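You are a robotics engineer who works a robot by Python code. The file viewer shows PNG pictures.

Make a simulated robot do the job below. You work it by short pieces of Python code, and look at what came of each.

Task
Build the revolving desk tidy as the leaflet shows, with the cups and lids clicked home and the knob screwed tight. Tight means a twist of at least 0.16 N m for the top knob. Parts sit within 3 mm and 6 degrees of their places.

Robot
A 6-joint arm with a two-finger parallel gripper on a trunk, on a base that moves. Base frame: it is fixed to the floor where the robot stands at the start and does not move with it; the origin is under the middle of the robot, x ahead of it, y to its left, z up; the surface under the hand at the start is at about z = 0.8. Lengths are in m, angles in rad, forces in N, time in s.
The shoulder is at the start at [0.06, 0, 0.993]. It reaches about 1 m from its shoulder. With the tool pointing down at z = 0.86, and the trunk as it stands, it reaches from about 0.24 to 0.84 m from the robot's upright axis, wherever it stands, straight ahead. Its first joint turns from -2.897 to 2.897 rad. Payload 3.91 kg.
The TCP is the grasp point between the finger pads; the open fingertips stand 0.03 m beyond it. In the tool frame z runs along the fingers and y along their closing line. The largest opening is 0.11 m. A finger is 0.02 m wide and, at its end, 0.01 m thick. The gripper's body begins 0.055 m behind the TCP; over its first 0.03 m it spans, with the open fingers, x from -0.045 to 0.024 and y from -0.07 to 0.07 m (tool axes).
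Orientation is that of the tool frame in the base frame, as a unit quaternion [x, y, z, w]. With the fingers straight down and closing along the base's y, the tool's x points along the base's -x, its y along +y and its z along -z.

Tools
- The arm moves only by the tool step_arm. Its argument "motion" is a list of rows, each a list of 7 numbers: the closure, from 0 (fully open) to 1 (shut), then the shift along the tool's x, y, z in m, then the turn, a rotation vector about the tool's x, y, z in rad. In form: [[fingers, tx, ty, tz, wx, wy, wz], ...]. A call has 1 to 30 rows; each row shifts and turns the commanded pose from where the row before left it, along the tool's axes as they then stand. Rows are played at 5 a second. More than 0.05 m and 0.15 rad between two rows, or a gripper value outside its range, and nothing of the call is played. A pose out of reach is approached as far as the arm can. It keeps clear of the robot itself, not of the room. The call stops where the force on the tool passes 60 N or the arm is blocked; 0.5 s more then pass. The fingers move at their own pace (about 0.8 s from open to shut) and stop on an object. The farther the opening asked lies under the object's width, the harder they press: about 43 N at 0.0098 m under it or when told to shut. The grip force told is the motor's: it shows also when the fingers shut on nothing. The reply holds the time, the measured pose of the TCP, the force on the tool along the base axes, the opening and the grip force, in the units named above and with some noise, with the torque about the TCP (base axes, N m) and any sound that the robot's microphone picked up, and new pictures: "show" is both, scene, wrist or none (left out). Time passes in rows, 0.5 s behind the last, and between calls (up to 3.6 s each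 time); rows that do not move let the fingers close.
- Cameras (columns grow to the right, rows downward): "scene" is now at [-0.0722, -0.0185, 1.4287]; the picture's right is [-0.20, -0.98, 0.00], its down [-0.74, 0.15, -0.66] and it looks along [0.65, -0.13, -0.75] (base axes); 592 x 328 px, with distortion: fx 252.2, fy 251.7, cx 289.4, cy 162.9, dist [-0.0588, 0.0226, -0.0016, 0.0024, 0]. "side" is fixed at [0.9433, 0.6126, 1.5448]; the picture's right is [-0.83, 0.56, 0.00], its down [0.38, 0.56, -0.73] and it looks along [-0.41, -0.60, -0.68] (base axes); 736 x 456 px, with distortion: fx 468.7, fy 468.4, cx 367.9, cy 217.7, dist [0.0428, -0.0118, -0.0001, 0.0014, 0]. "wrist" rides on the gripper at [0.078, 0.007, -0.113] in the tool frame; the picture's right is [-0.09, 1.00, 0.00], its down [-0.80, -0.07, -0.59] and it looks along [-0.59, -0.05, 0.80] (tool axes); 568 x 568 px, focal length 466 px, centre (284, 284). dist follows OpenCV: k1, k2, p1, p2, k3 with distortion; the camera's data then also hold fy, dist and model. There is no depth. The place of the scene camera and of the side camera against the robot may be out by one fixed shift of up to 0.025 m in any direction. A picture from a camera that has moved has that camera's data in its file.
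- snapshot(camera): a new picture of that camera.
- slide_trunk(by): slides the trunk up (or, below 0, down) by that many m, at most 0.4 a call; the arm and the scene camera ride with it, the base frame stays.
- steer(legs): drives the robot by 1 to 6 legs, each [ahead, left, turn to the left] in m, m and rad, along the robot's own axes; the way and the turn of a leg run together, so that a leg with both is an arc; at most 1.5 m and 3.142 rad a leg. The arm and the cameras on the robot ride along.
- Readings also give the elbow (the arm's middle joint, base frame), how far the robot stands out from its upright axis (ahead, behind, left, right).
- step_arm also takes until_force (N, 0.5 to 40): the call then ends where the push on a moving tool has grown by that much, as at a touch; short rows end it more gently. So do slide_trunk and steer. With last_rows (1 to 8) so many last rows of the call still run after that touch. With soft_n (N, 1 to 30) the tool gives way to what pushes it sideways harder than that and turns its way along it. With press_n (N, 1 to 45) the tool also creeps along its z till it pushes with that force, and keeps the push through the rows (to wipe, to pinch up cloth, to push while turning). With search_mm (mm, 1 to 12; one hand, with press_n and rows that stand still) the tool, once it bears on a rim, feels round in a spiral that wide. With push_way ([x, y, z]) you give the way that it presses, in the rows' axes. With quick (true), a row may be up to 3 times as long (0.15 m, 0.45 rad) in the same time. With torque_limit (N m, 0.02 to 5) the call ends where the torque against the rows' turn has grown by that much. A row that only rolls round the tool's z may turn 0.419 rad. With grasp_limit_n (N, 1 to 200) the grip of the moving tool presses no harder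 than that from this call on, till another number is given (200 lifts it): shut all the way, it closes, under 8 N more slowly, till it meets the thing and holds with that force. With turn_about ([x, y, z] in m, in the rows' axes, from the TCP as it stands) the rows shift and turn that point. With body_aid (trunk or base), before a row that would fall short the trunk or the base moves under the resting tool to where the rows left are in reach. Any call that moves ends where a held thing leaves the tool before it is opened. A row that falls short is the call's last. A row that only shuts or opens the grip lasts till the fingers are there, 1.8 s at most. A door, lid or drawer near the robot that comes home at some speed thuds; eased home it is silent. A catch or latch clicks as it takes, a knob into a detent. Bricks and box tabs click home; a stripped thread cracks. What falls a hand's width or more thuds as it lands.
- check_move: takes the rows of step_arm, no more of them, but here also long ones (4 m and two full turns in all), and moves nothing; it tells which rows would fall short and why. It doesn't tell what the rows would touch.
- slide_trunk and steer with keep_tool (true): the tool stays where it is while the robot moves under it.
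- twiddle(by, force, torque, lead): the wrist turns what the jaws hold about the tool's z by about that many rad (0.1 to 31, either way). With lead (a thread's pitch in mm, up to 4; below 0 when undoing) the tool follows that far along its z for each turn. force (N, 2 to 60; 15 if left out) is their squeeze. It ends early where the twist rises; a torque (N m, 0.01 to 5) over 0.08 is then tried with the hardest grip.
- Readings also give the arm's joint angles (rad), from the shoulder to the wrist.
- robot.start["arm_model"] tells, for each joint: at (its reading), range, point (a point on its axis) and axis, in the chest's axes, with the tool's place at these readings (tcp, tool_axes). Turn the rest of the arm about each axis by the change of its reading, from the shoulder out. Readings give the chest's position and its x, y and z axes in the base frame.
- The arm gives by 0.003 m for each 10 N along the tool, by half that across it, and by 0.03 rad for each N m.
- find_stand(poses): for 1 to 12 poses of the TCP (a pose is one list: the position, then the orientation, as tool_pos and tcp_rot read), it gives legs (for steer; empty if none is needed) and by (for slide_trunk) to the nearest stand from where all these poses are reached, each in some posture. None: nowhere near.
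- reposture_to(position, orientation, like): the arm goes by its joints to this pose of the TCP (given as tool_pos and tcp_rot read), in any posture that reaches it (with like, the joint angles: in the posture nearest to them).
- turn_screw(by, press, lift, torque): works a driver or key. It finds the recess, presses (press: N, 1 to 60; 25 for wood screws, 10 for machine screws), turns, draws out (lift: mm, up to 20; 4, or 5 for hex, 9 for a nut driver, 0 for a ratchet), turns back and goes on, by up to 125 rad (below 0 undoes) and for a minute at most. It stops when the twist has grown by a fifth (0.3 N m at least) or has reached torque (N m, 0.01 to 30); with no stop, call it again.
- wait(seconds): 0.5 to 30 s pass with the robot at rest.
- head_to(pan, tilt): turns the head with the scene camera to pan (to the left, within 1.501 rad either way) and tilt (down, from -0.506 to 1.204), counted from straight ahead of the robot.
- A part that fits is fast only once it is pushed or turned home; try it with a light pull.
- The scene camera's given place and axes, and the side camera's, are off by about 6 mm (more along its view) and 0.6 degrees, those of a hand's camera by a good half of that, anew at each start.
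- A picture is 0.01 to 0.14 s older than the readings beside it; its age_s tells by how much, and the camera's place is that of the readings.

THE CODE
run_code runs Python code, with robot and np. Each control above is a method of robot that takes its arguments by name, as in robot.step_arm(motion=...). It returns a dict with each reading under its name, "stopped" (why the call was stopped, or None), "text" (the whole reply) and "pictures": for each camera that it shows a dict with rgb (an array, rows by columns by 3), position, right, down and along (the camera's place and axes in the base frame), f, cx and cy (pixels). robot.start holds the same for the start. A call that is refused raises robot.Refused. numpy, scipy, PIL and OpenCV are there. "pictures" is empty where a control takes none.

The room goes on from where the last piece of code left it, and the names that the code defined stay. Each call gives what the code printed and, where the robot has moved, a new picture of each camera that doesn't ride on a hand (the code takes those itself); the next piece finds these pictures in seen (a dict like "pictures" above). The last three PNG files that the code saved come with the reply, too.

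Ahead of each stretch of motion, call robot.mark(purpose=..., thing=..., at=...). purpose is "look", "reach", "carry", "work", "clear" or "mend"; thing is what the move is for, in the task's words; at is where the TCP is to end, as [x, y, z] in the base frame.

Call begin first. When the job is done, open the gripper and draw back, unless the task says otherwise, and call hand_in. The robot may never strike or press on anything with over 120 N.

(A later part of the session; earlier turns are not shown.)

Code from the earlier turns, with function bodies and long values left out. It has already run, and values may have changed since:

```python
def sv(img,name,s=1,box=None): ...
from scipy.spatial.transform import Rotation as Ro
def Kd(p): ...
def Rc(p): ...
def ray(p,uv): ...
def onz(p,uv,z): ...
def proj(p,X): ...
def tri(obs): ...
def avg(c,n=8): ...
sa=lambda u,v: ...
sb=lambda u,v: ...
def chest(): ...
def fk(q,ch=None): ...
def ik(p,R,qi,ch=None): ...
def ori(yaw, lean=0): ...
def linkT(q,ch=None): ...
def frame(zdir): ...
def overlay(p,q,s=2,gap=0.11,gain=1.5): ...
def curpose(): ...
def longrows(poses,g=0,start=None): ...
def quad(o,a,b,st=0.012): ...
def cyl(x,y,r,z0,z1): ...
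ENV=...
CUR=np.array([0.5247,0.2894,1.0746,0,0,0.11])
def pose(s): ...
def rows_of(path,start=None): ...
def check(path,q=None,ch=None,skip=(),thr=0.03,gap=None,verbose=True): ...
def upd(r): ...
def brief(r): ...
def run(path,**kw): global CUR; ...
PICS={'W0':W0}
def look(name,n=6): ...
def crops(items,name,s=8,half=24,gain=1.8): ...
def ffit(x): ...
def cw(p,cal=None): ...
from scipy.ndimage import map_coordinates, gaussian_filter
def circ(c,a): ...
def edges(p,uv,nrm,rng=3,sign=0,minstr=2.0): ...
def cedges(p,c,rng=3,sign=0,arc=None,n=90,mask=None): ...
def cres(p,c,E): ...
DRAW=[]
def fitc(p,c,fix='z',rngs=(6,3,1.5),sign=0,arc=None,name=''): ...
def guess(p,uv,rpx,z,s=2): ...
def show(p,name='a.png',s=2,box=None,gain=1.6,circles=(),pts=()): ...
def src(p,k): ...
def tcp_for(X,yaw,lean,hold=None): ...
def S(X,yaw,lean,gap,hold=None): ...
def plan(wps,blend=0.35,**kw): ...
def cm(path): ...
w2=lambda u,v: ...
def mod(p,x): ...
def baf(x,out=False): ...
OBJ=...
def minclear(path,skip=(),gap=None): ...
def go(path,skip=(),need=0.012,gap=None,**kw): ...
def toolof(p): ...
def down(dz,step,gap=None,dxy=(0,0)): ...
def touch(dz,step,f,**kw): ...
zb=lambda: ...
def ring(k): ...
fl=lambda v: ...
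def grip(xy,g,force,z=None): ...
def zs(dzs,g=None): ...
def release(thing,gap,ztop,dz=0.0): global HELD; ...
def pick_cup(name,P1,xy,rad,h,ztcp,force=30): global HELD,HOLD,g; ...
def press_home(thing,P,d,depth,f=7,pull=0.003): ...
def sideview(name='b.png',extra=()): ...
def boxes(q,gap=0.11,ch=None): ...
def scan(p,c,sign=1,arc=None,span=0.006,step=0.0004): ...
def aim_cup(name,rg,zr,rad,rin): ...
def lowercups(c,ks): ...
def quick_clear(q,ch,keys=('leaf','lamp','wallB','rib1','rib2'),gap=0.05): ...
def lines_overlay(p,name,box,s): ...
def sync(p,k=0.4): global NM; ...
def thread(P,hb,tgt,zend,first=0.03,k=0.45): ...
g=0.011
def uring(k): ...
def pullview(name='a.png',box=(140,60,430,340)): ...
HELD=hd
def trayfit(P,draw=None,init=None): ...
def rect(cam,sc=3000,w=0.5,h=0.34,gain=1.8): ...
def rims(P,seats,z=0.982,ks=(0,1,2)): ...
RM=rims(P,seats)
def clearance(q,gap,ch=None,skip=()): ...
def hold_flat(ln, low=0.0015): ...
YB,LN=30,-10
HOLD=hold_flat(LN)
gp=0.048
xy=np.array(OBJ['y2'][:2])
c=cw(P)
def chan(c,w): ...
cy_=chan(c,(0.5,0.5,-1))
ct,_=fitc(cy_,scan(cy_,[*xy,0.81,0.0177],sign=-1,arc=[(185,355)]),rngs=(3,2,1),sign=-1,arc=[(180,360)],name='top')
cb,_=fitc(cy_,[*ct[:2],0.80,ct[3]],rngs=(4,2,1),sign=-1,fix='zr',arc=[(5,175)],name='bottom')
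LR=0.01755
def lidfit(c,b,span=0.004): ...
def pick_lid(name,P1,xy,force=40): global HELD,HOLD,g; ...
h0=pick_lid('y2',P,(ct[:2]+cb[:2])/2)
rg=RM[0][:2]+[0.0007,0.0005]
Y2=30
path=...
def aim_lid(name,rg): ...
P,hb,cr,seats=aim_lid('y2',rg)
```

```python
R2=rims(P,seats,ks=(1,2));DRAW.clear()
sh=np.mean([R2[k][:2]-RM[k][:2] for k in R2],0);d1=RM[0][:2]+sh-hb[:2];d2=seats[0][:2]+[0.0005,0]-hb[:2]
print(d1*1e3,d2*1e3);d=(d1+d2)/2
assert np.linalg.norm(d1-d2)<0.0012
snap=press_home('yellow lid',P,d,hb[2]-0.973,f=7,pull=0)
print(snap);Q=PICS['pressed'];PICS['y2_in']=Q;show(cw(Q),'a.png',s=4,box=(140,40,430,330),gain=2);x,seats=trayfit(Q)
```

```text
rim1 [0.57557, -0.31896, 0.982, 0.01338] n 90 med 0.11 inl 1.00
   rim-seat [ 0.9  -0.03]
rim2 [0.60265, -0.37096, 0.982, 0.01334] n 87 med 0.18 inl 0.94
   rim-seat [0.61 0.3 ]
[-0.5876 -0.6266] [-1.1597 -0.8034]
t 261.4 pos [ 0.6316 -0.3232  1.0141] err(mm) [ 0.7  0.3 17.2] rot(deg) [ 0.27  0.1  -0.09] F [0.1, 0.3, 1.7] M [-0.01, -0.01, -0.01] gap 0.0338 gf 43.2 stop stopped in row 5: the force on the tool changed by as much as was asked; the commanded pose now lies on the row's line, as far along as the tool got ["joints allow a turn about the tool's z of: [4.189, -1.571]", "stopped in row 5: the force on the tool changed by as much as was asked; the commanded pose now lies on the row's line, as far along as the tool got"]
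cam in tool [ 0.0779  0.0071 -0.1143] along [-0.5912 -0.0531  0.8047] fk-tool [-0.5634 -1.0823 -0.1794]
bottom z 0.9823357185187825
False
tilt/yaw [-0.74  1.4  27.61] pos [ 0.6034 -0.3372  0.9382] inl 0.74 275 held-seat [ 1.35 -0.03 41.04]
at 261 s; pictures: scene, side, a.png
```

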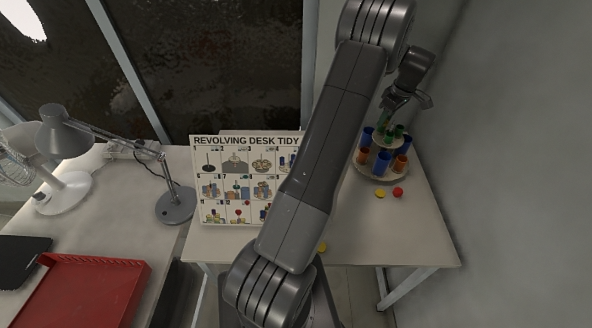

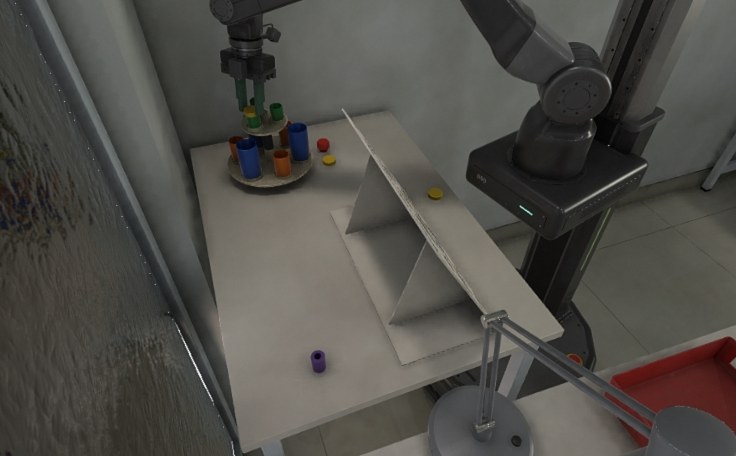

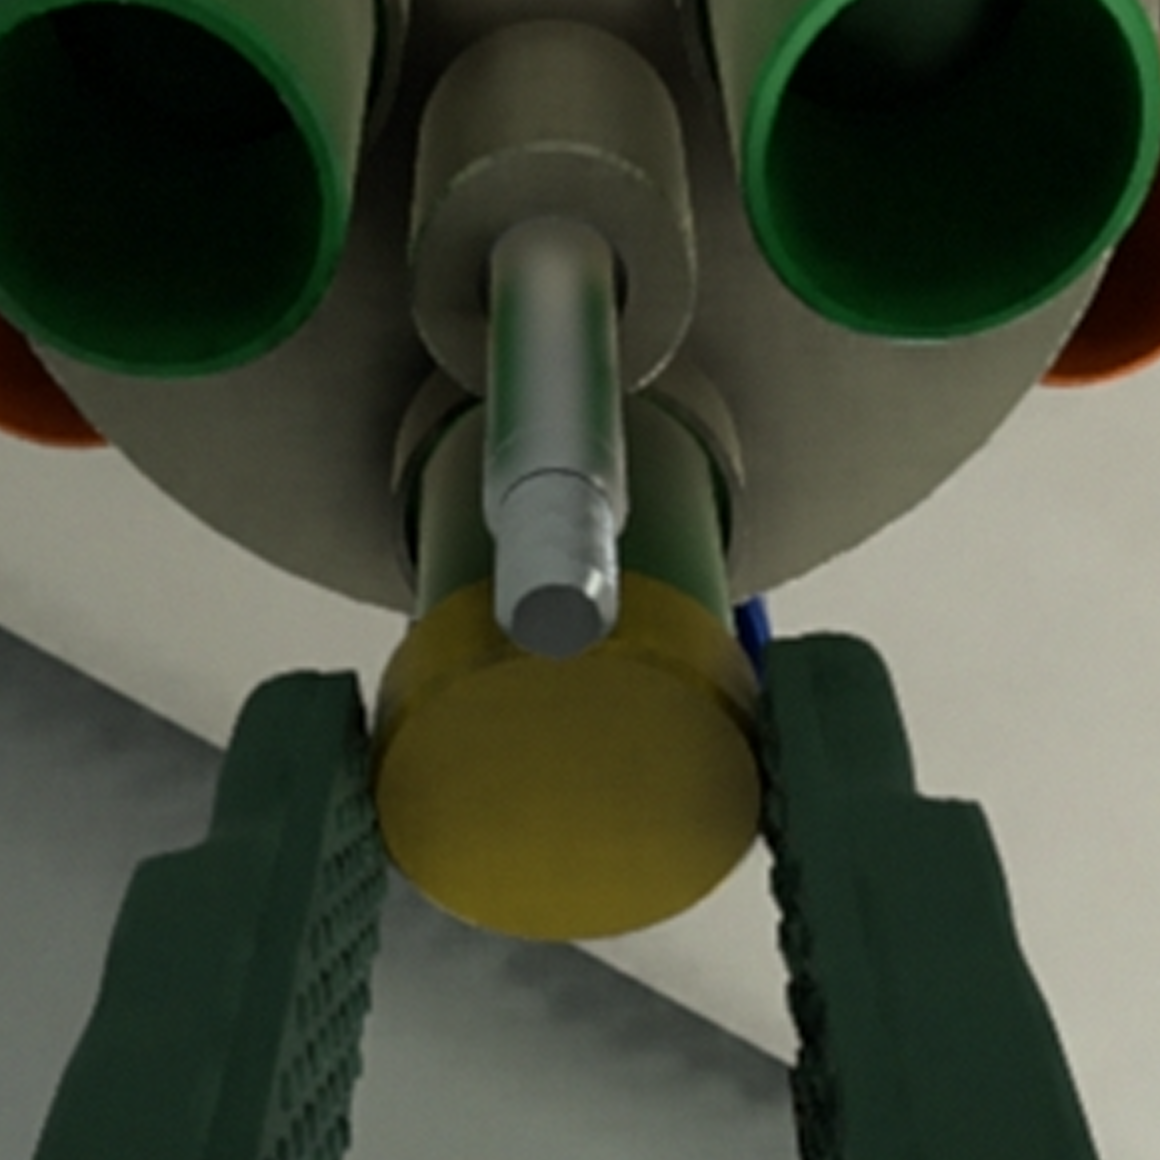

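```python
Q=look('y2_in',8);c=cw(Q);t,R=toolof(Q);hb=t+R@HOLD
x,seats=trayfit(Q)
ct,cb=lidfit(c,hb,0.002);print((ct[:2]-hb[:2])*1e3,(cb[:2]-hb[:2])*1e3);DRAW.clear()
Rt=Ro.from_rotvec([x[0],x[1],0]).as_matrix()
def sil(c,foot,ax,rad,hs):
    out=[]
    for h_ in hs:
        C=foot+ax*h_;v=C-c['position'];v-=ax*(v@ax);D_=np.linalg.norm(v);v/=D_;l=np.cross(ax,v);a=np.arcsin(rad/D_)
        out.append([C+rad*(s_*np.cos(a)*l-np.sin(a)*v) for s_ in (-1,1)])
    return np.array(out),l
hs=np.linspace(0.006,0.036,16)
pts,l=sil(c,seats[0],Rt[:,2],0.015,hs);print('lateral dir',l)
im=gaussian_filter(c['rgb'].astype(float),(0.5,0.5,0))
offs=np.linspace(-0.002,0.002,81)
for h_,pp in zip(hs,pts):
    o=[]
    for p_ in pp:
        uv=proj(c,p_+offs[:,None]*l);v=np.stack([map_coordinates(im[...,k],uv.T[::-1],order=3) for k in range(3)],1)
        gr=np.linalg.norm(np.gradient(v,axis=0),axis=1);o.append(offs[gr.argmax()]*1e3)
    print(round(h_,3),np.round(o,2),round(np.mean(o),2))
top=seats[0]+Rt[:,2]*0.04;print('lid-top lateral',(hb-top)@l*1e3,'radial',(hb-top)@np.cross(l,[0,0,1])*1e3,'z',(hb-top)[2]*1e3)
show(c,'a.png',s=8,box=(215,110,350,290),gain=2.6,pts=pts[::3].reshape(-1,3),circles=[[*top,0.015],[*hb,LR]])
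```

```text
cam in tool [ 0.0779  0.0071 -0.1143] along [-0.5912 -0.0531  0.8047] fk-tool [-0.5634 -1.0823 -0.1794]
tilt/yaw [-0.73  1.36 27.62] pos [ 0.6034 -0.3372  0.9383] inl 0.77 269 held-seat [ 1.36 -0.04 40.98]
lid top [0.63499, -0.32142, 0.99234, 0.01755] n 34 med 0.19 inl 0.88
lid bottom [0.63495, -0.32125, 0.98234, 0.01755] n 27 med 0.17 inl 0.93
[-0.0478 -0.0448] [-0.0866  0.1304]
lateral dir [-0.4456  0.8952 -0.0009]
0.006 [-0.1   0.05] -0.02
0.008 [-0.2  0. ] -0.1
0.01 [-0.2  0.2] 0.0
0.012 [-0.2   0.15] -0.02
0.014 [-0.15  0.3 ] 0.07
0.016 [-0.1   0.25] 0.08
0.018 [-0.05  0.2 ] 0.08
0.02 [0.1  0.25] 0.18
0.022 [ 0.05 -0.75] -0.35
0.024 [ 0.85 -0.45] 0.2
0.026 [-1.   -0.35] -0.68
0.028 [-0.75  0.6 ] -0.07
0.03 [-1.05  0.65] -0.2
0.032 [-2.   0.8] -0.6
0.034 [-2.    1.45] -0.27
0.036 [1.55 1.7 ] 1.63
lid-top lateral -0.6713460386369074 radial 0.1221387471600633 z 0.9987273919405126
at 261 s; pictures: a.png
```

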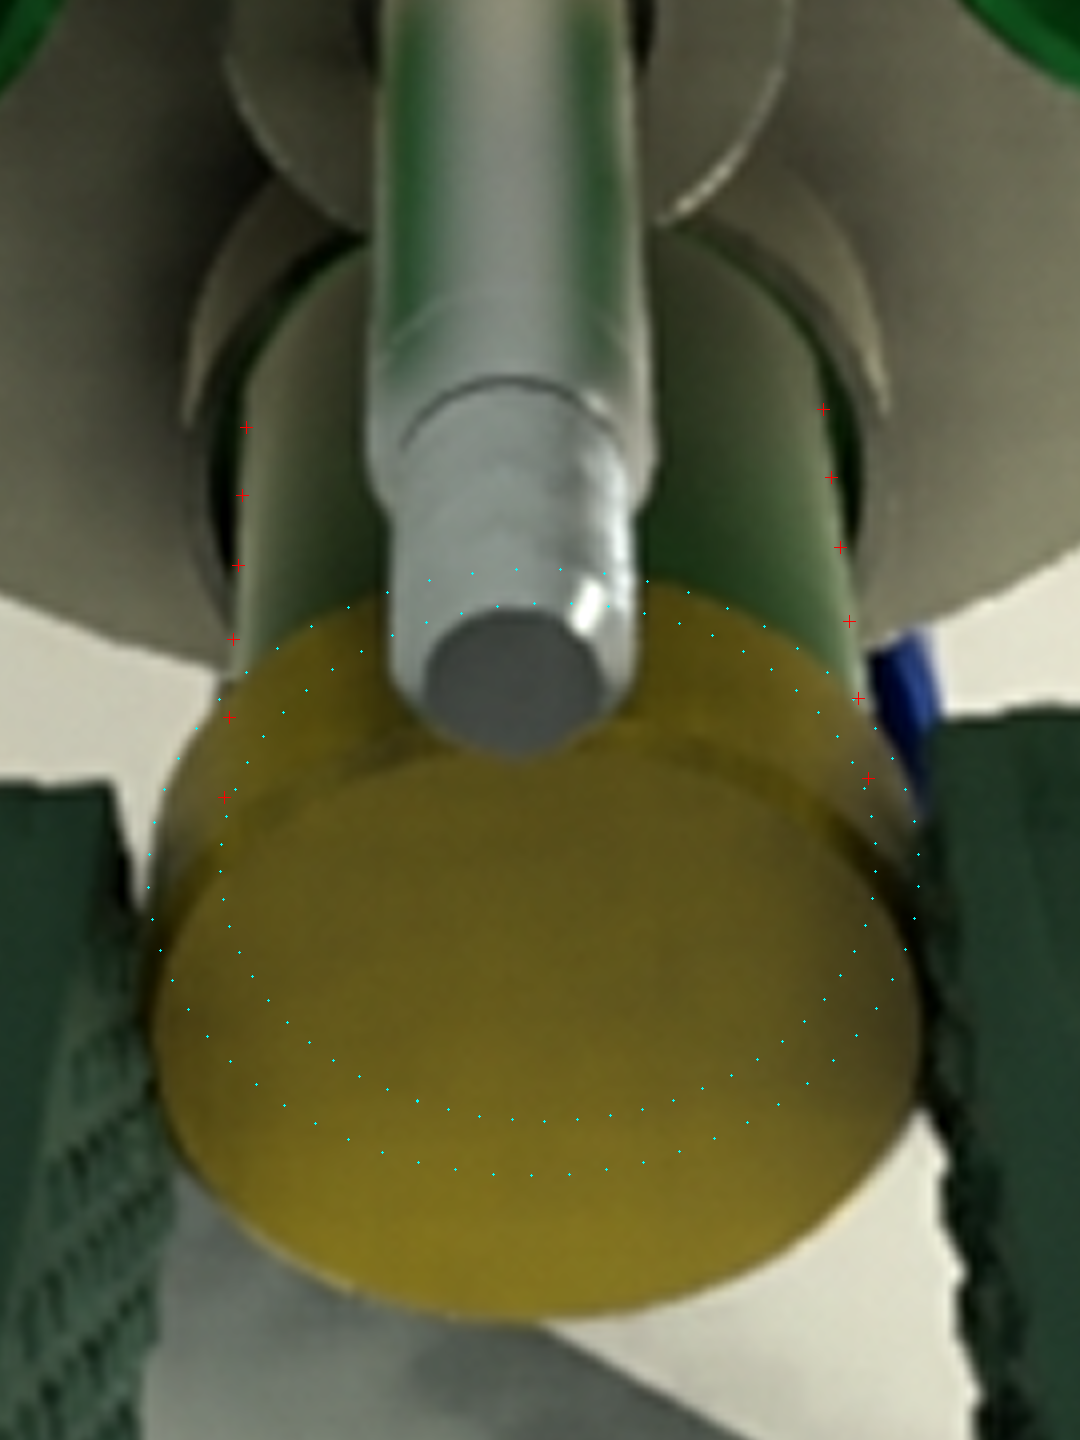

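```python
def hook_path(cen,zr,first=None,th=8,u0=0.002,u1=-0.0017,deep=0.018):
    yw,ln,g_=CUR[3:];u=np.array([np.cos(np.radians(yw)),np.sin(np.radians(yw))])*np.sign(th)
    ln=LN
    K=(first or [])+[(u0,0.002,th),(u0,0.0003,th),((u0+u1)/2,0,th),(u1,-0.0005,th),(u1,-0.002,th*0.7),(u1*0.7,-0.0035,th*0.3),(0,-0.005,0)]
    K+=[(0,-w,0) for w in np.arange(0.0075,deep,0.0025)]
    return np.array([S((*(cen+u*a),zr+w),yw,ln+t_,g_) for a,w,t_ in K])
b0=CUR[:3]+ori(*CUR[3:5])@HOLD
cen=b0[:2]+[-0.0011,-0.0001]
path=hook_path(cen,b0[2]+0.0008,first=[(0.0012,0.003,3),(0.002,0.004,8)])
print((path-CUR).round(4));check(path,thr=0.012)
robot.mark(purpose='work',thing='yellow lid',at=fl(S((*cen,0.974),CUR[3],LN,g)))
r=run(path,until_force=8)
print(r['text'][:600])
Q=look('y2_in2',4);t,R=toolof(Q);print('bottom',t+R@HOLD);x,seats=trayfit(Q);show(cw(Q),'a.png',s=4,box=(140,40,430,330),gain=2)
```

```text
[[ 0.0014  0.0013  0.004   0.      3.      0.    ]
 [ 0.0045  0.0031  0.0051  0.      8.      0.    ]
 [ 0.0045  0.0031  0.0031  0.      8.      0.    ]
 [ 0.0045  0.0031  0.0014  0.      8.      0.    ]
 [ 0.0029  0.0022  0.0011  0.      8.      0.    ]
 [ 0.0013  0.0013  0.0006  0.      8.      0.    ]
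 [ 0.0001  0.0006 -0.0009  0.      5.6     0.    ]
 [-0.001  -0.     -0.0026  0.      2.4     0.    ]
 [-0.0011 -0.0001 -0.0042  0.      0.      0.    ]
 [-0.0011 -0.0001 -0.0067  0.      0.      0.    ]
 [-0.0011 -0.0001 -0.0092  0.      0.      0.    ]
 [-0.0011 -0.0001 -0.0117  0.      0.      0.    ]
 [-0.0011 -0.0001 -0.0142  0.      0.      0.    ]
 [-0.0011 -0.0001 -0.0167  0.      0.      0.    ]]
rows 14 ikerr 0.0000 limit margin [2.13 1.06 0.88 2.68 0.78 1.67] maxdq [0.03 0.01 0.01 0.09 0.03 0.06] min|q5| 1.15
 qend [ 0.74  0.99  0.    0.95  0.18  1.15 -1.33]  near: [(('f1', 'u0'), (0.0, 6)), (('f2', 'u0'), (0.0, 7)), (('held', 'u0'), (0.0, 6)), (('held', 'stack'), (0.003, 12)), (('F1', 'u0'), (0.007, 13)), (('held', 'rod'), (0.008, 5)), (('F2', 'u0'), (0.008, 13))]
t 264.8 pos [ 0.6309 -0.3239  1.0065] err(mm) [ 1.1 -0.3  8.9] rot(deg) [-0.1   0.11  0.02] F [-0.1, 1.1, 1.8] M [0.0, 0.0, -0.01] gap 0.0338 gf 43.4 stop stopped in row 14: the force on the tool changed by as much as was asked; the commanded pose now lies on the row's line, as far along as the tool got ["joints allow a turn about the tool's z of: [4.189, -1.571]", 'heard: snap', "stopped in row 14: the force on the tool changed by as much as was asked; the commanded pose now lies on the row's line, as far along as the tool got"]
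clock: 264.8
tool_pos: [0.6309, -0.3239, 1.0065]
tcp_rot: [-0.258, 0.962, 0.022, 0.083]
ft_force: [-0.1, 1.1, 1.8]
moment: [0.0, 0.0, -0.01]
finger_gap: 0.0338
gripper_force: 43.4
joint angles: [0.74, 0.988, 0.0, 0.935, 0.18, 1.171, -1.328]
elbow: [0.4097, -0.0785, 1.3932]
joints allow a turn about the tool's z of: [4.189, -1.571]
trunk travel left (down, up): [-0.528, 0.012]
robot x, y, heading: [0.0962, 0.1423, -0.002]
stands out: [0.594, 0.28, 0.28, 0.539]
chest position: [0.1046, 0.1417, 1.1129]
chest axes: [[1.0, -0.0001, -0.0011], [0.0001, 1.0, 0.0016], [0.0011, -0.0016, 1.0]]
head pan, 
cam in tool [ 0.0799  0.0063 -0.1133] along [-0.5944 -0.0526  0.8024] fk-tool [-1.1524 -1.8123 -0.2929]
bottom [ 0.6339 -0.3227  0.9744]
tilt/yaw [-0.67  1.6  27.66] pos [ 0.6033 -0.3379  0.9382] inl 0.82 284 held-seat [ 0.32 -0.73 33.3 ]
at 265 s; pictures: scene, side, a.png
```

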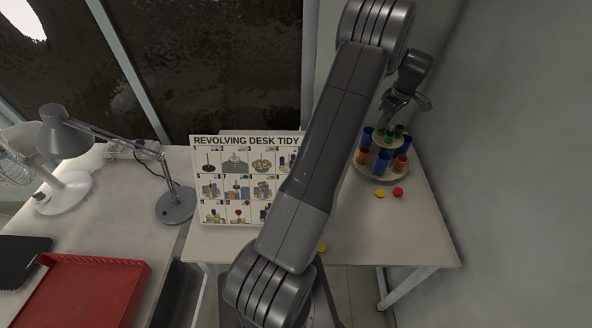

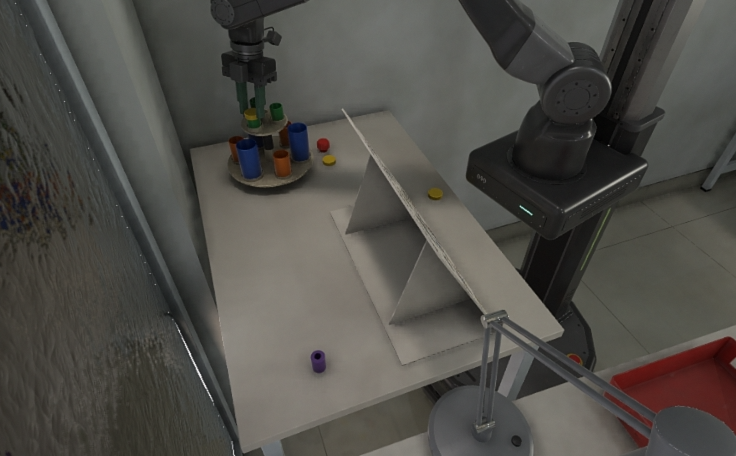

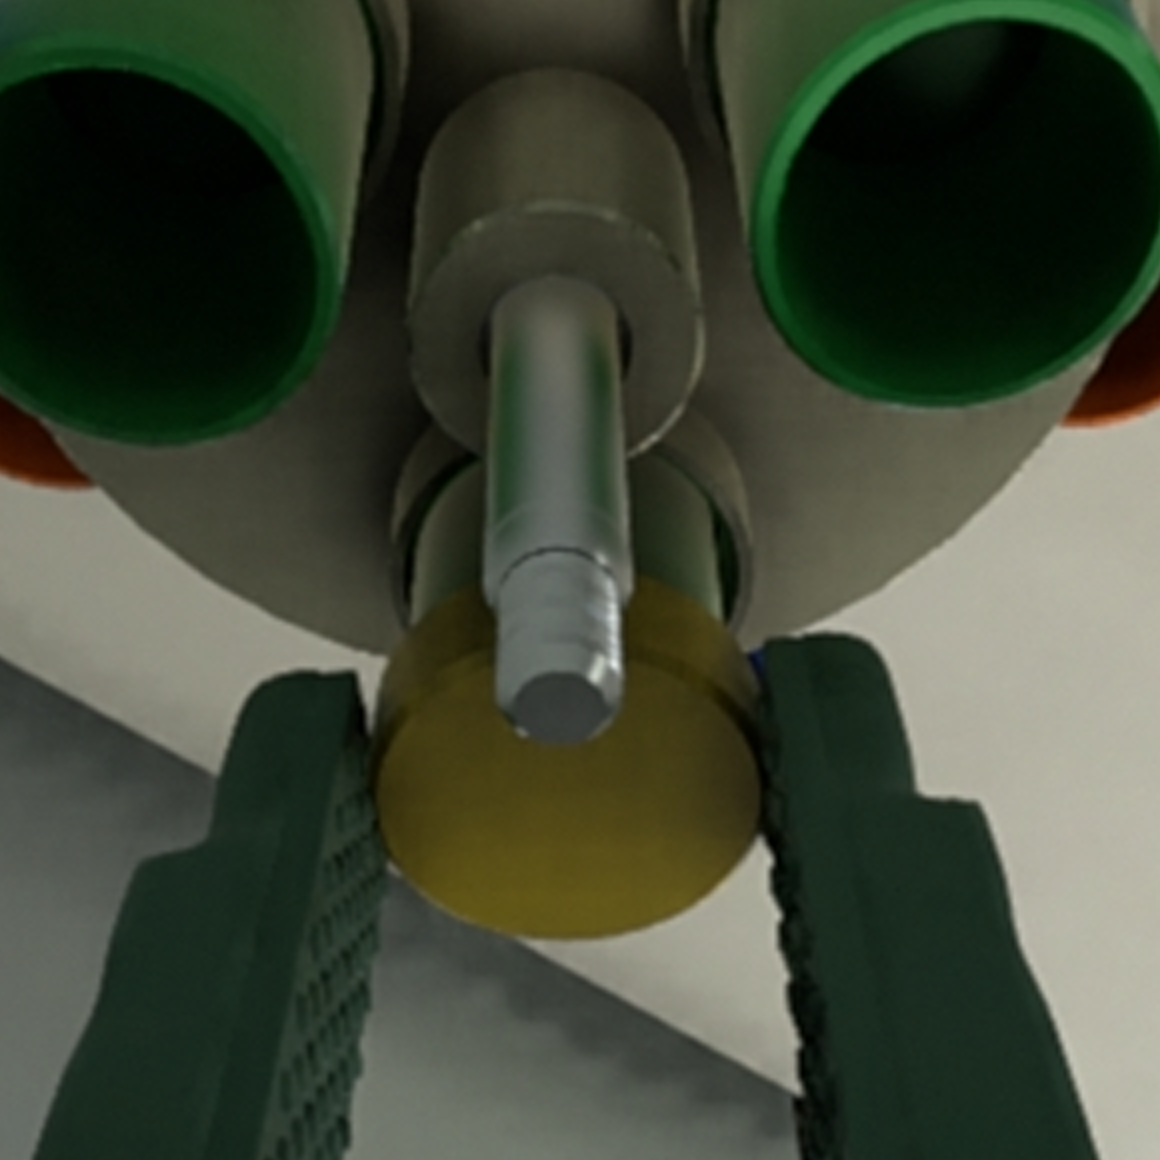

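```python
CUR[2]=t[2];sync(Q);zh=CUR[2]
r=run(zs([0.0035,0.007,0.007,0.007]))
Q2=look('y2_pull',8);x2,seats2=trayfit(Q2)
A=np.hstack([np.clip(q_['rgb'][125:235,220:345]*3.0,0,255) for q_ in (Q,Q2)]);sv(A,'a.png',6)
```

```text
landing err [ 1.  -1.2]
t 265.6 pos [ 0.6288 -0.3219  1.0104] err(mm) [-1.1  2.3 -3. ] rot(deg) [-0.1   0.11  0.02] F [0.8, -0.3, -0.1] M [-0.01, -0.02, 0.0] gap 0.0338 gf 42.2 stop None ['mean force: [0.01, -0.06, -0.34]', "joints allow a turn about the tool's z of: [4.189, -1.571]"]
cam in tool [ 0.0787  0.0053 -0.1148] along [-0.5929 -0.0513  0.8036] fk-tool [-0.1135 -2.7658  0.2798]
tilt/yaw [-0.14  0.25 28.26] pos [ 0.603  -0.3373  0.9382] inl 0.78 291 held-seat [-0.6   0.06 36.84]
at 266 s; pictures: scene, side, a.png
```

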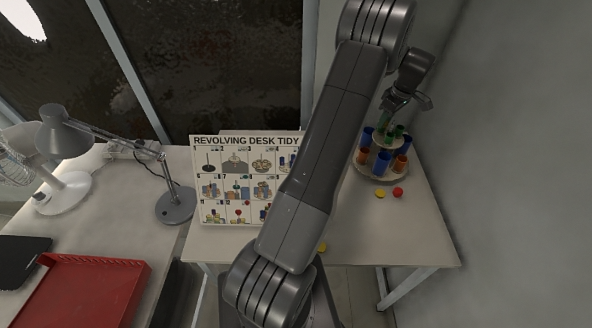

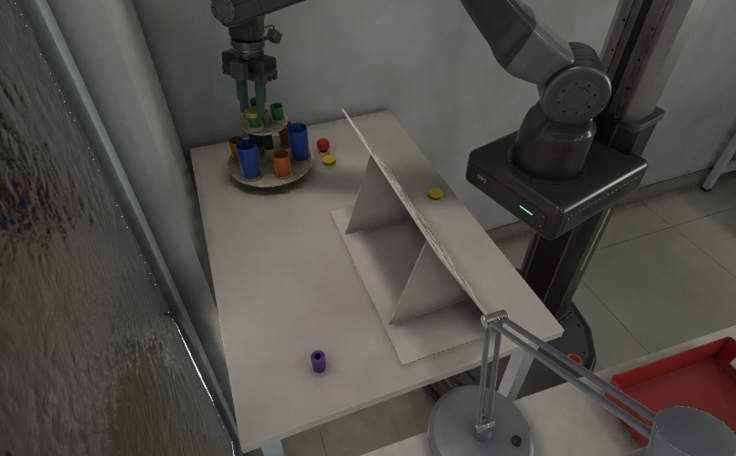

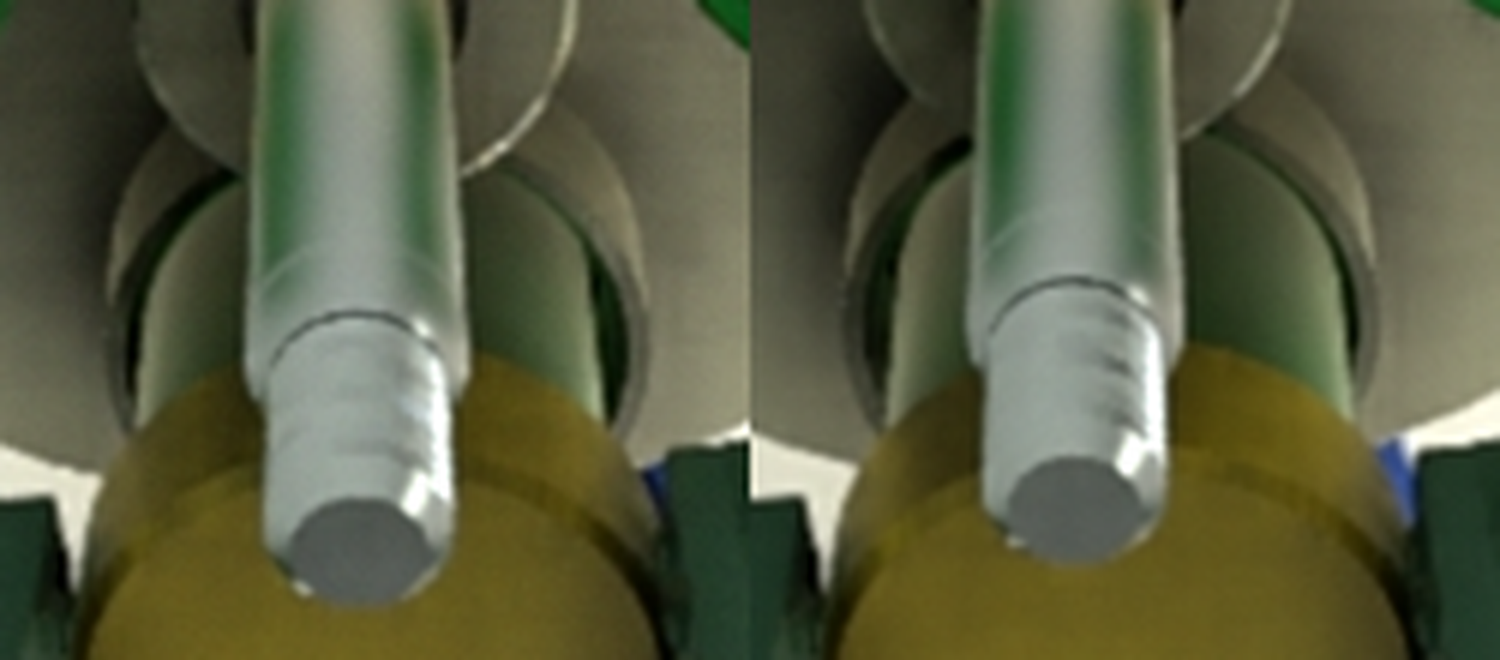

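```python
CUR[2]=toolof(Q2)[0][2]+0.001
r=release('yellow lid',0.048,1.065,dz=-0.0058)
ENV['u0']=np.r_[ENV['u0'],cyl(*uring(0),LR,0.974,0.9855)]
P=look('afterY2');c=cw(P);x,seats=trayfit(P)
ct,cb=lidfit(c,(*seats[0][:2],x[5]+0.004+0.0325),0.003);print((ct[:2]-seats[0][:2])*1e3,(cb[:2]-seats[0][:2])*1e3)
show(c,'a.png',s=2,gain=1.8)
for ln,yw in ((15,-35),(18,-35),(20,-30),(20,-40)):
    YB,LN=yw,ln;HOLD=hold_flat(LN);gp=0.048;xy=np.array(OBJ['y1'][:2])
    path=plan([S((0.53,-0.27,1.05),10,0,gp),S((0.38,-0.15,0.98),-25,LN,gp),S((xy[0]+0.003,xy[1]-0.005,0.90),YB,LN,gp),S((*xy,0.814),YB,LN,gp)],blend=[(0.8,0.45),0.5,(0.5,0.6)])
    check(path,skip=('y1','shelf'),thr=0.05)
print(path.round(3))
```

```text
t 267.9 pos [ 0.6298 -0.3249  1.066 ] err(mm) [-0.1 -0.7  1. ] rot(deg) [0.01 0.14 0.03] F [0.1, -0.5, 0.5] M [-0.04, -0.03, -0.01] gap 0.0479 gf 0.1 stop None ["joints allow a turn about the tool's z of: [4.189, -1.571]"]
cam in tool [ 0.0786  0.0066 -0.1144] along [-0.593  -0.0531  0.8034] fk-tool [-0.6955 -2.1342  1.2132]
tilt/yaw [ 0.4  -0.76 28.1 ] pos [ 0.6027 -0.3377  0.938 ] inl 0.67 253 held-seat [ 0.36 -1.92 92.07]
lid top [0.63298, -0.32081, 0.98454, 0.01755] n 37 med 0.15 inl 1.00
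lid bottom [0.63271, -0.32136, 0.97454, 0.01755] n 29 med 0.26 inl 0.86
[0.2091 0.8548] [-0.0596  0.3064]
rows 15 ikerr 0.0000 limit margin [2.13 1.12 0.47 2.71 0.76 1.74] maxdq [0.05 0.13 0.14 0.06 0.16 0.15] min|q5| 0.30
 qend [0.5  0.94 0.   2.16 0.09 0.3  0.02]  near: [(('f2', 'rod'), (0.026, 0)), (('f1', 'rod'), (0.039, 0)), (('plug', 'leaf'), (0.042, 14)), (('F2', 'rod'), (0.044, 0)), (('body', 'leaf'), (0.045, 14)), (('body', 'rib1'), (0.046, 14)), (('f1', 'leaf'), (0.048, 14)), (('F1', 'leaf'), (0.049, 14))]
rows 15 ikerr 0.0000 limit margin [2.13 1.11 0.51 2.71 0.76 1.74] maxdq [0.05 0.12 0.13 0.06 0.16 0.15] min|q5| 0.38
 qend [0.51 0.95 0.   2.13 0.08 0.38 0.02]  near: [(('f2', 'rod'), (0.026, 0)), (('plug', 'leaf'), (0.038, 14)), (('f1', 'rod'), (0.039, 0)), (('body', 'leaf'), (0.041, 14)), (('body', 'rib1'), (0.041, 14)), (('F2', 'rod'), (0.044, 0)), (('f1', 'leaf'), (0.047, 14)), (('F1', 'leaf'), (0.048, 14)), (('wrist', 'leaf'), (0.05, 14))]
rows 15 ikerr 0.0000 limit margin [2.13 1.11 0.52 2.71 0.76 1.74] maxdq [0.05 0.12 0.13 0.06 0.16 0.15] min|q5| 0.42
 qend [0.49 0.95 0.   2.12 0.03 0.42 0.01]  near: [(('f2', 'rod'), (0.025, 0)), (('plug', 'leaf'), (0.034, 14)), (('f1', 'rod'), (0.039, 0)), (('body', 'leaf'), (0.041, 14)), (('body', 'rib1'), (0.041, 14)), (('F2', 'rod'), (0.044, 0)), (('wrist', 'leaf'), (0.046, 14)), (('f1', 'leaf'), (0.05, 14)), (('F1', 'leaf'), (0.05, 14))]
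rows 15 ikerr 0.0000 limit margin [2.13 1.11 0.54 2.71 0.76 1.74] maxdq [0.04 0.12 0.13 0.06 0.15 0.15] min|q5| 0.44
 qend [0.53 0.95 0.   2.1  0.13 0.44 0.04]  near: [(('f2', 'rod'), (0.025, 0)), (('body', 'leaf'), (0.035, 14)), (('plug', 'leaf'), (0.035, 14)), (('body', 'rib1'), (0.038, 14)), (('f1', 'rod'), (0.039, 0)), (('F2', 'rod'), (0.044, 0)), (('F1', 'leaf'), (0.044, 14)), (('f1', 'leaf'), (0.045, 14)), (('wrist', 'leaf'), (0.045, 14)), (('foreend', 'leaf'), (0.046, 14))]
[[  0.617  -0.318   1.067  27.501  -8.751   0.048]
 [  0.588  -0.302   1.072  21.887  -5.924   0.048]
 [  0.554  -0.283   1.073  14.992  -2.362   0.048]
 [  0.522  -0.262   1.071   8.141   1.283   0.048]
 [  0.493  -0.241   1.064   1.334   5.01    0.048]
 [  0.465  -0.219   1.052  -5.428   8.816   0.048]
 [  0.438  -0.195   1.038 -12.202  12.602   0.048]
 [  0.411  -0.168   1.021 -19.105  16.041   0.048]
 [  0.387  -0.137   1.002 -25.429  18.58    0.048]
 [  0.368  -0.104   0.982 -30.7    19.873   0.048]
 [  0.353  -0.07    0.959 -34.845  20.      0.048]
 [  0.342  -0.04    0.929 -38.201  20.      0.048]
 [  0.335  -0.024   0.89  -39.945  20.      0.048]
 [  0.333  -0.022   0.858 -40.     20.      0.048]
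 [  0.333  -0.021   0.847 -40.     20.      0.048]]
at 268 s; pictures: scene, side, a.png
```

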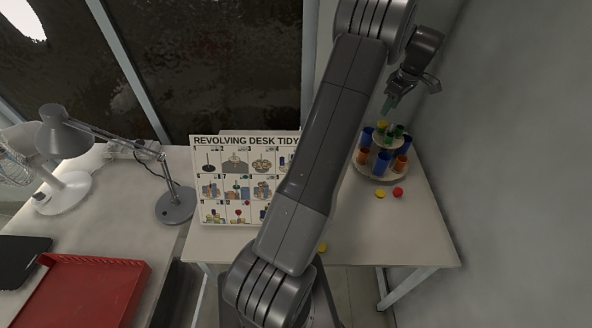

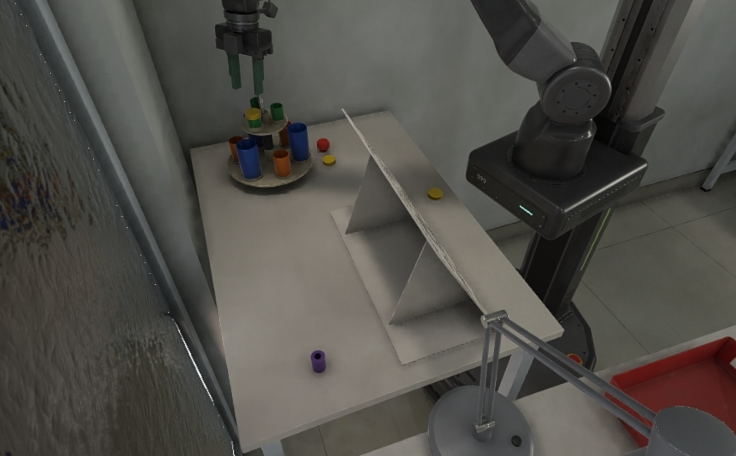

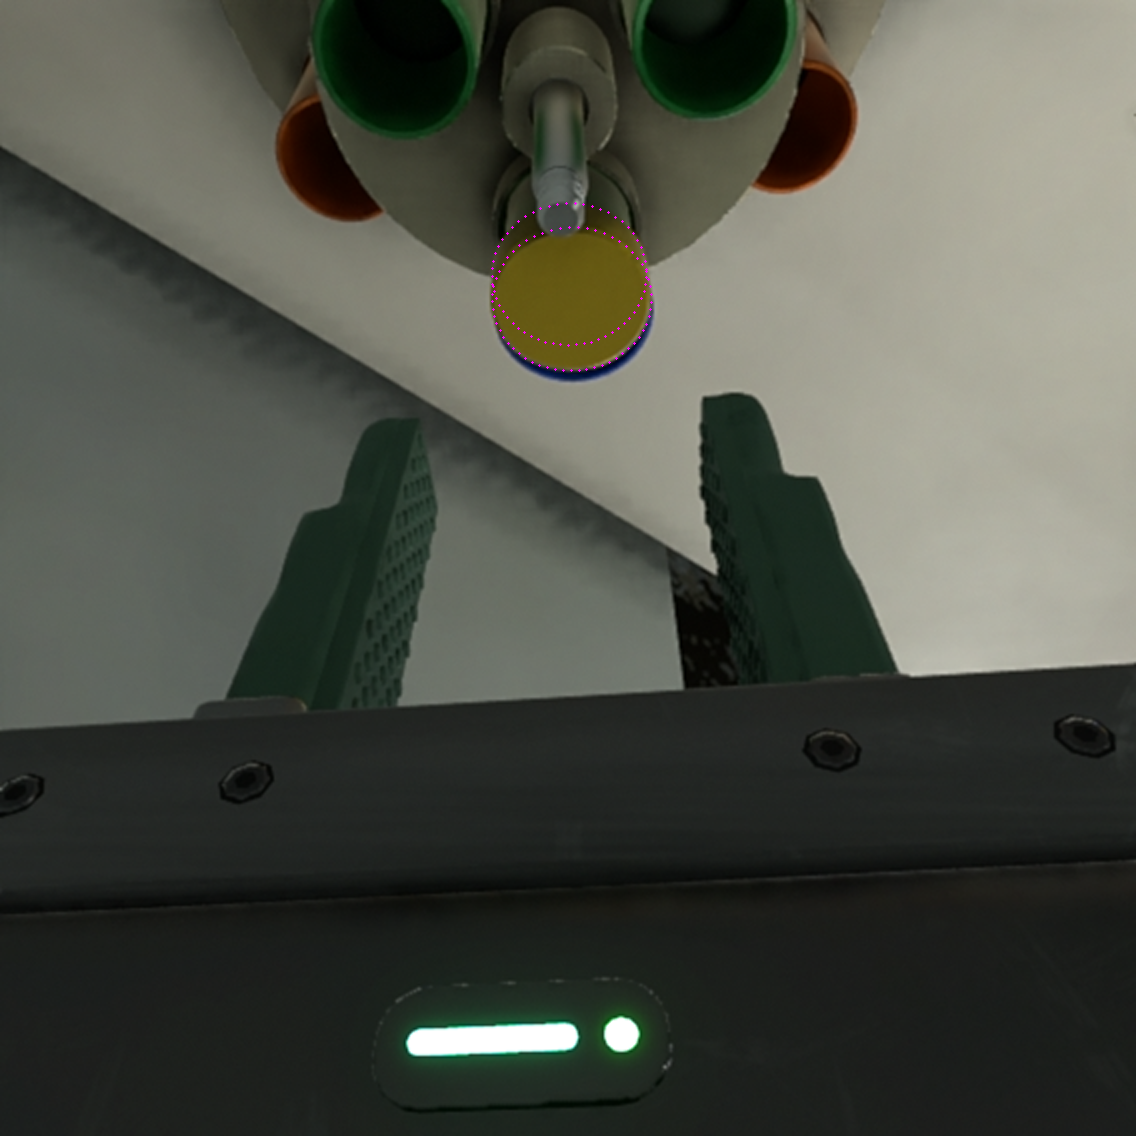

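```python
YB,LN=-32,18;HOLD=hold_flat(LN)
path=plan([S((0.53,-0.27,1.05),10,0,gp),S((0.38,-0.15,0.98),-25,LN,gp),S((xy[0]+0.003,xy[1]-0.005,0.90),YB,LN,gp),S((*xy,0.814),YB,LN,gp)],blend=[(0.8,0.45),0.5,(0.5,0.6)])
robot.mark(purpose='reach',thing='yellow lid',at=fl(S((*xy,0.8),YB,LN,gp)))
r=go(path,skip=('y1',),need=0.018)
P=look('Y2');c=cw(P);ct,cb=lidfit(c,(*xy,0.8),0.008);show(c,'a.png',s=2,gain=1.8)
```

```text
rows 15 ikerr 0.0000 limit margin [2.13 1.11 0.5  2.71 0.76 1.74] maxdq [0.05 0.12 0.13 0.06 0.16 0.15] min|q5| 0.37
 qend [0.49 0.95 0.   2.14 0.05 0.37 0.02]  near: [(('f2', 'rod'), (0.026, 0))]
every row is in reach
t 271.8 pos [ 0.3346 -0.0191  0.8484] err(mm) [2.1 0.3 1.6] rot(deg) [ 0.32 -0.15  0.1 ] F [0.2, 0.5, -0.2] M [0.0, 0.01, 0.04] gap 0.0479 gf 0.1 stop None ["joints allow a turn about the tool's z of: [2.967, -2.967]"]
cam in tool [ 0.0796  0.0062 -0.113 ] along [-0.5914 -0.051   0.8048] fk-tool [-1.0081 -1.2531  1.0144]
lid top [0.32524, -0.01602, 0.81, 0.01755] n 36 med 0.30 inl 0.97
lid bottom [0.32595, -0.01605, 0.8, 0.01755] n 26 med 0.29 inl 0.85
at 272 s; pictures: scene, side, a.png
```

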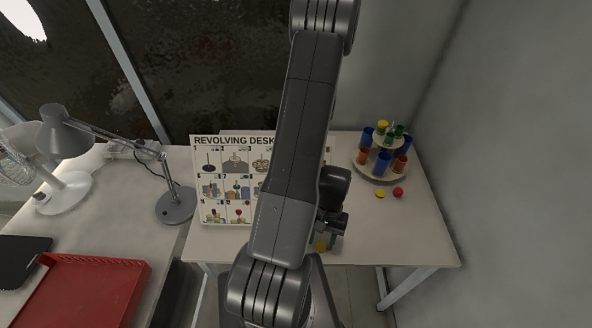

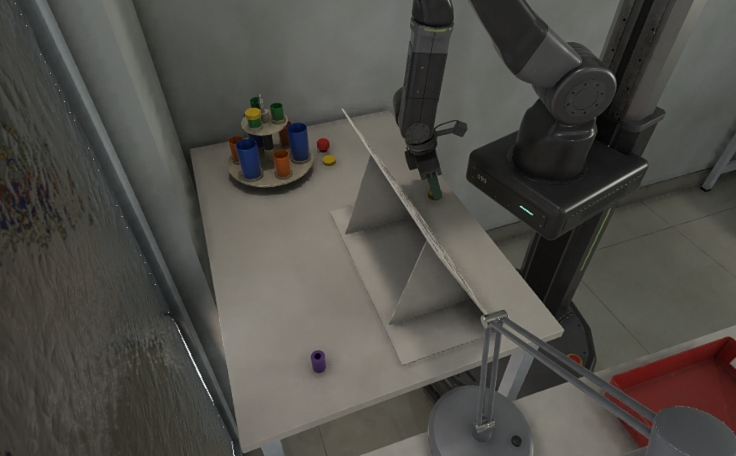

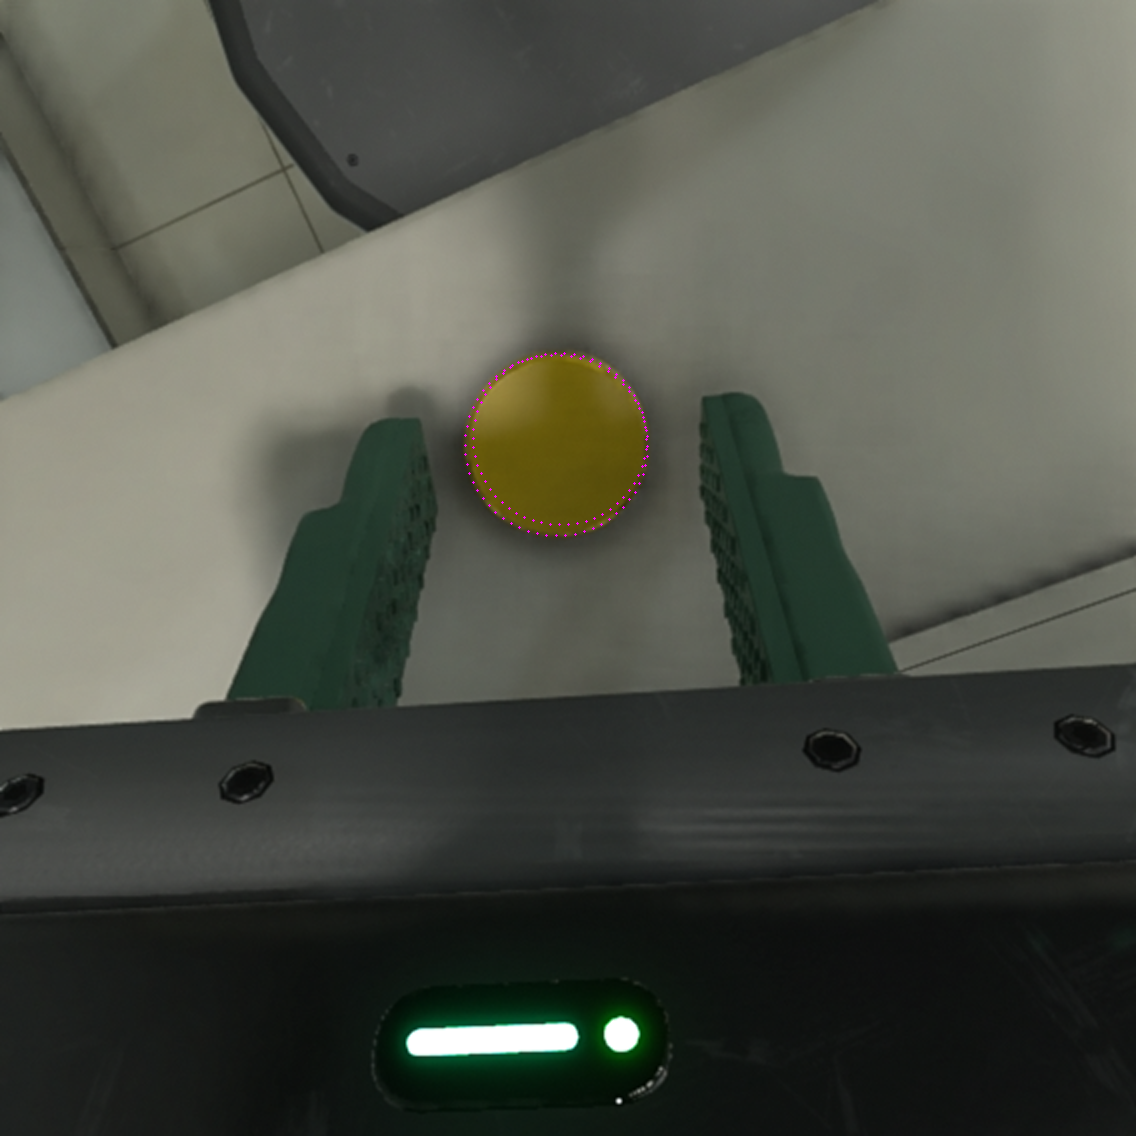

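```python
_lidfit=lidfit
def lidfit(c,b,span=0.004):
    v=np.array(b)-c['position']
    if np.hypot(*v[:2])>0.04: return _lidfit(c,b,span)
    cy_=chan(c,(0.5,0.5,-1));arc=[(20,160),(200,340)]
    ct,_=fitc(cy_,scan(cy_,[b[0],b[1],b[2]+0.01,LR],sign=-1,arc=arc,span=span),rngs=(3,2,1),sign=-1,fix='z',arc=arc,name='lid top')
    return ct,ct
ct,cb=lidfit(c,(*xy,0.8),0.008);DRAW.clear()
h0=pick_lid('y1',P,ct[:2])
```

```text
lid top [0.32529, -0.01582, 0.81, 0.01766] n 66 med 0.13 inl 0.89
  landing err [ 1.7 -0.3]
t 273.4 pos [ 0.3312 -0.0188  0.8325] err(mm) [ 0.4  0.4 -0. ] rot(deg) [ 0.09  0.06 -0.22] F [-0.2, 0.2, 0.1] M [-0.05, 0.0, -0.02] gap 0.0339 gf 43.1 stop None ['mean force: [0.04, 0.4, 1.53]', "joints allow a turn about the tool's z of: [2.967, -2.967]"]
cam in tool [ 0.0779  0.0068 -0.1141] along [-0.5897 -0.0525  0.806 ] fk-tool [-0.7763 -0.8577  1.0764]
lid top [0.32543, -0.01565, 0.81, 0.01767] n 62 med 0.17 inl 0.97
hold [-0.0041  0.      0.0332]
  landing err [ 0.7 -0. ]
at 273 s; pictures: scene, side, b.png
```

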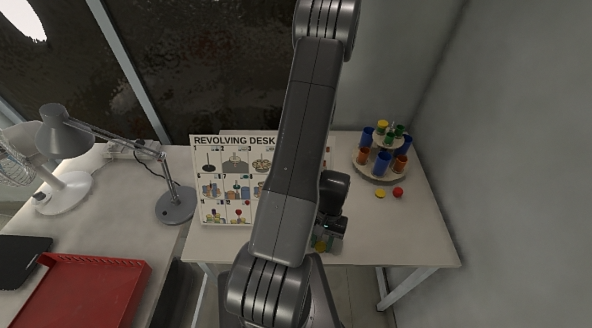

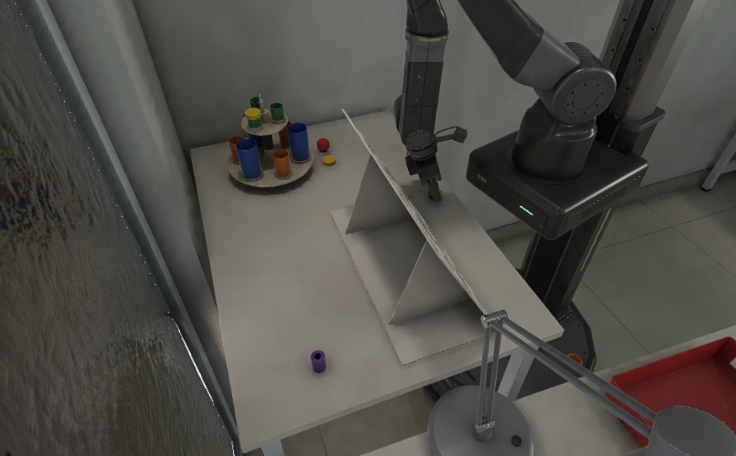

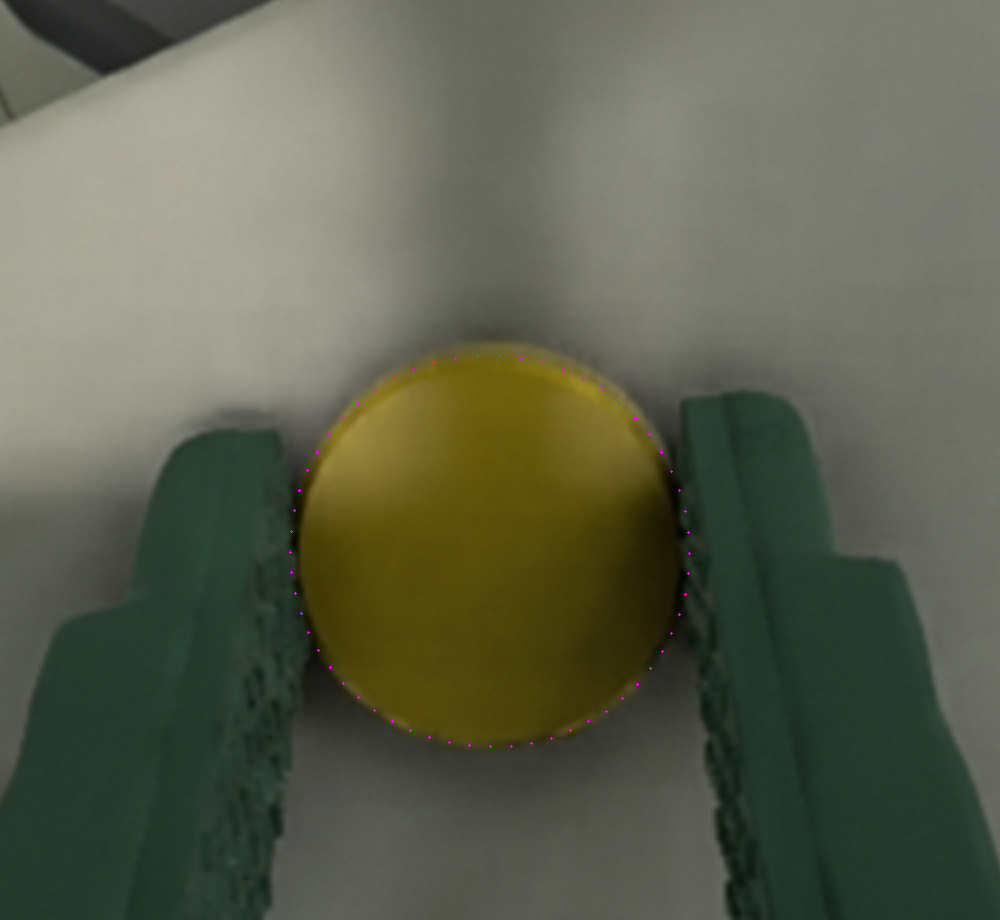

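```python
def unit(a): return np.array([np.cos(np.radians(a)),np.sin(np.radians(a))])
UA=28.1;UC=np.array([0.6032,-0.3374])
Y2=-32;TH=-8;rg=uring(1)+[0.0005,-0.0003];a_=rg+0.002*unit(Y2)*np.sign(TH)-[0.001,0]
path=plan([S((h0[0]+0.004,h0[1]-0.008,0.93),YB,LN,g),S((0.41,-0.19,1.01),Y2,LN-3,g),S((*a_,1.045),Y2,LN+TH,g),S((*a_,0.992),Y2,LN+TH,g)],blend=[(0.6,0.45),0.5,(0.45,0.6)])
robot.mark(purpose='carry',thing='yellow lid',at=fl(path[-1]))
r=go(path,need=0.005)
P=look('y1_aim');c=cw(P);t,R=toolof(P);hb=t+R@HOLD;print(hb)
x,seats=trayfit(P,'a.png');R2=rims(P,seats,ks=(2,));DRAW.clear()
```

```text
rows 15 ikerr 0.0000 limit margin [2.12 1.09 0.5  2.81 0.56 2.84] maxdq [0.05 0.14 0.15 0.02 0.15 0.04] min|q5| 0.37
 qend [ 0.73  0.97  0.    0.95 -0.03  1.39 -0.16]  near: [(('held', 'u1'), (0.01, 14)), (('f1', 'u1'), (0.012, 14)), (('f2', 'u1'), (0.012, 14)), (('held', 'rod'), (0.015, 13)), (('f1', 'rod'), (0.024, 14)), (('f2', 'rod'), (0.025, 14)), (('held', 'stack'), (0.025, 14)), (('held', 'u0'), (0.028, 14)), (('F1', 'rod'), (0.029, 14))]
every row is in reach
t 277.5 pos [ 0.5739 -0.3185  1.0265] err(mm) [0.4 1.1 1.1] rot(deg) [ 0.09 -0.12  0.07] F [-1.2, 0.3, -0.6] M [0.0, 0.01, 0.03] gap 0.0339 gf 42.6 stop None ["joints allow a turn about the tool's z of: [3.142, -2.793]"]
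cam in tool [ 0.0791  0.0068 -0.1139] along [-0.5928 -0.0552  0.8034] fk-tool [-0.7481 -1.5028  0.6924]
[ 0.572  -0.318   0.9934]
tilt/yaw [ 2.41  2.65 28.32] pos [ 0.6014 -0.3366  0.9382] inl 0.64 248 held-seat [-0.6   0.89 49.14]
rim2 [0.60383, -0.37163, 0.982, 0.01351] n 20 med 0.26 inl 0.85
   rim-seat [ 3.29 -0.8 ]
at 278 s; pictures: scene, side, a.png
```

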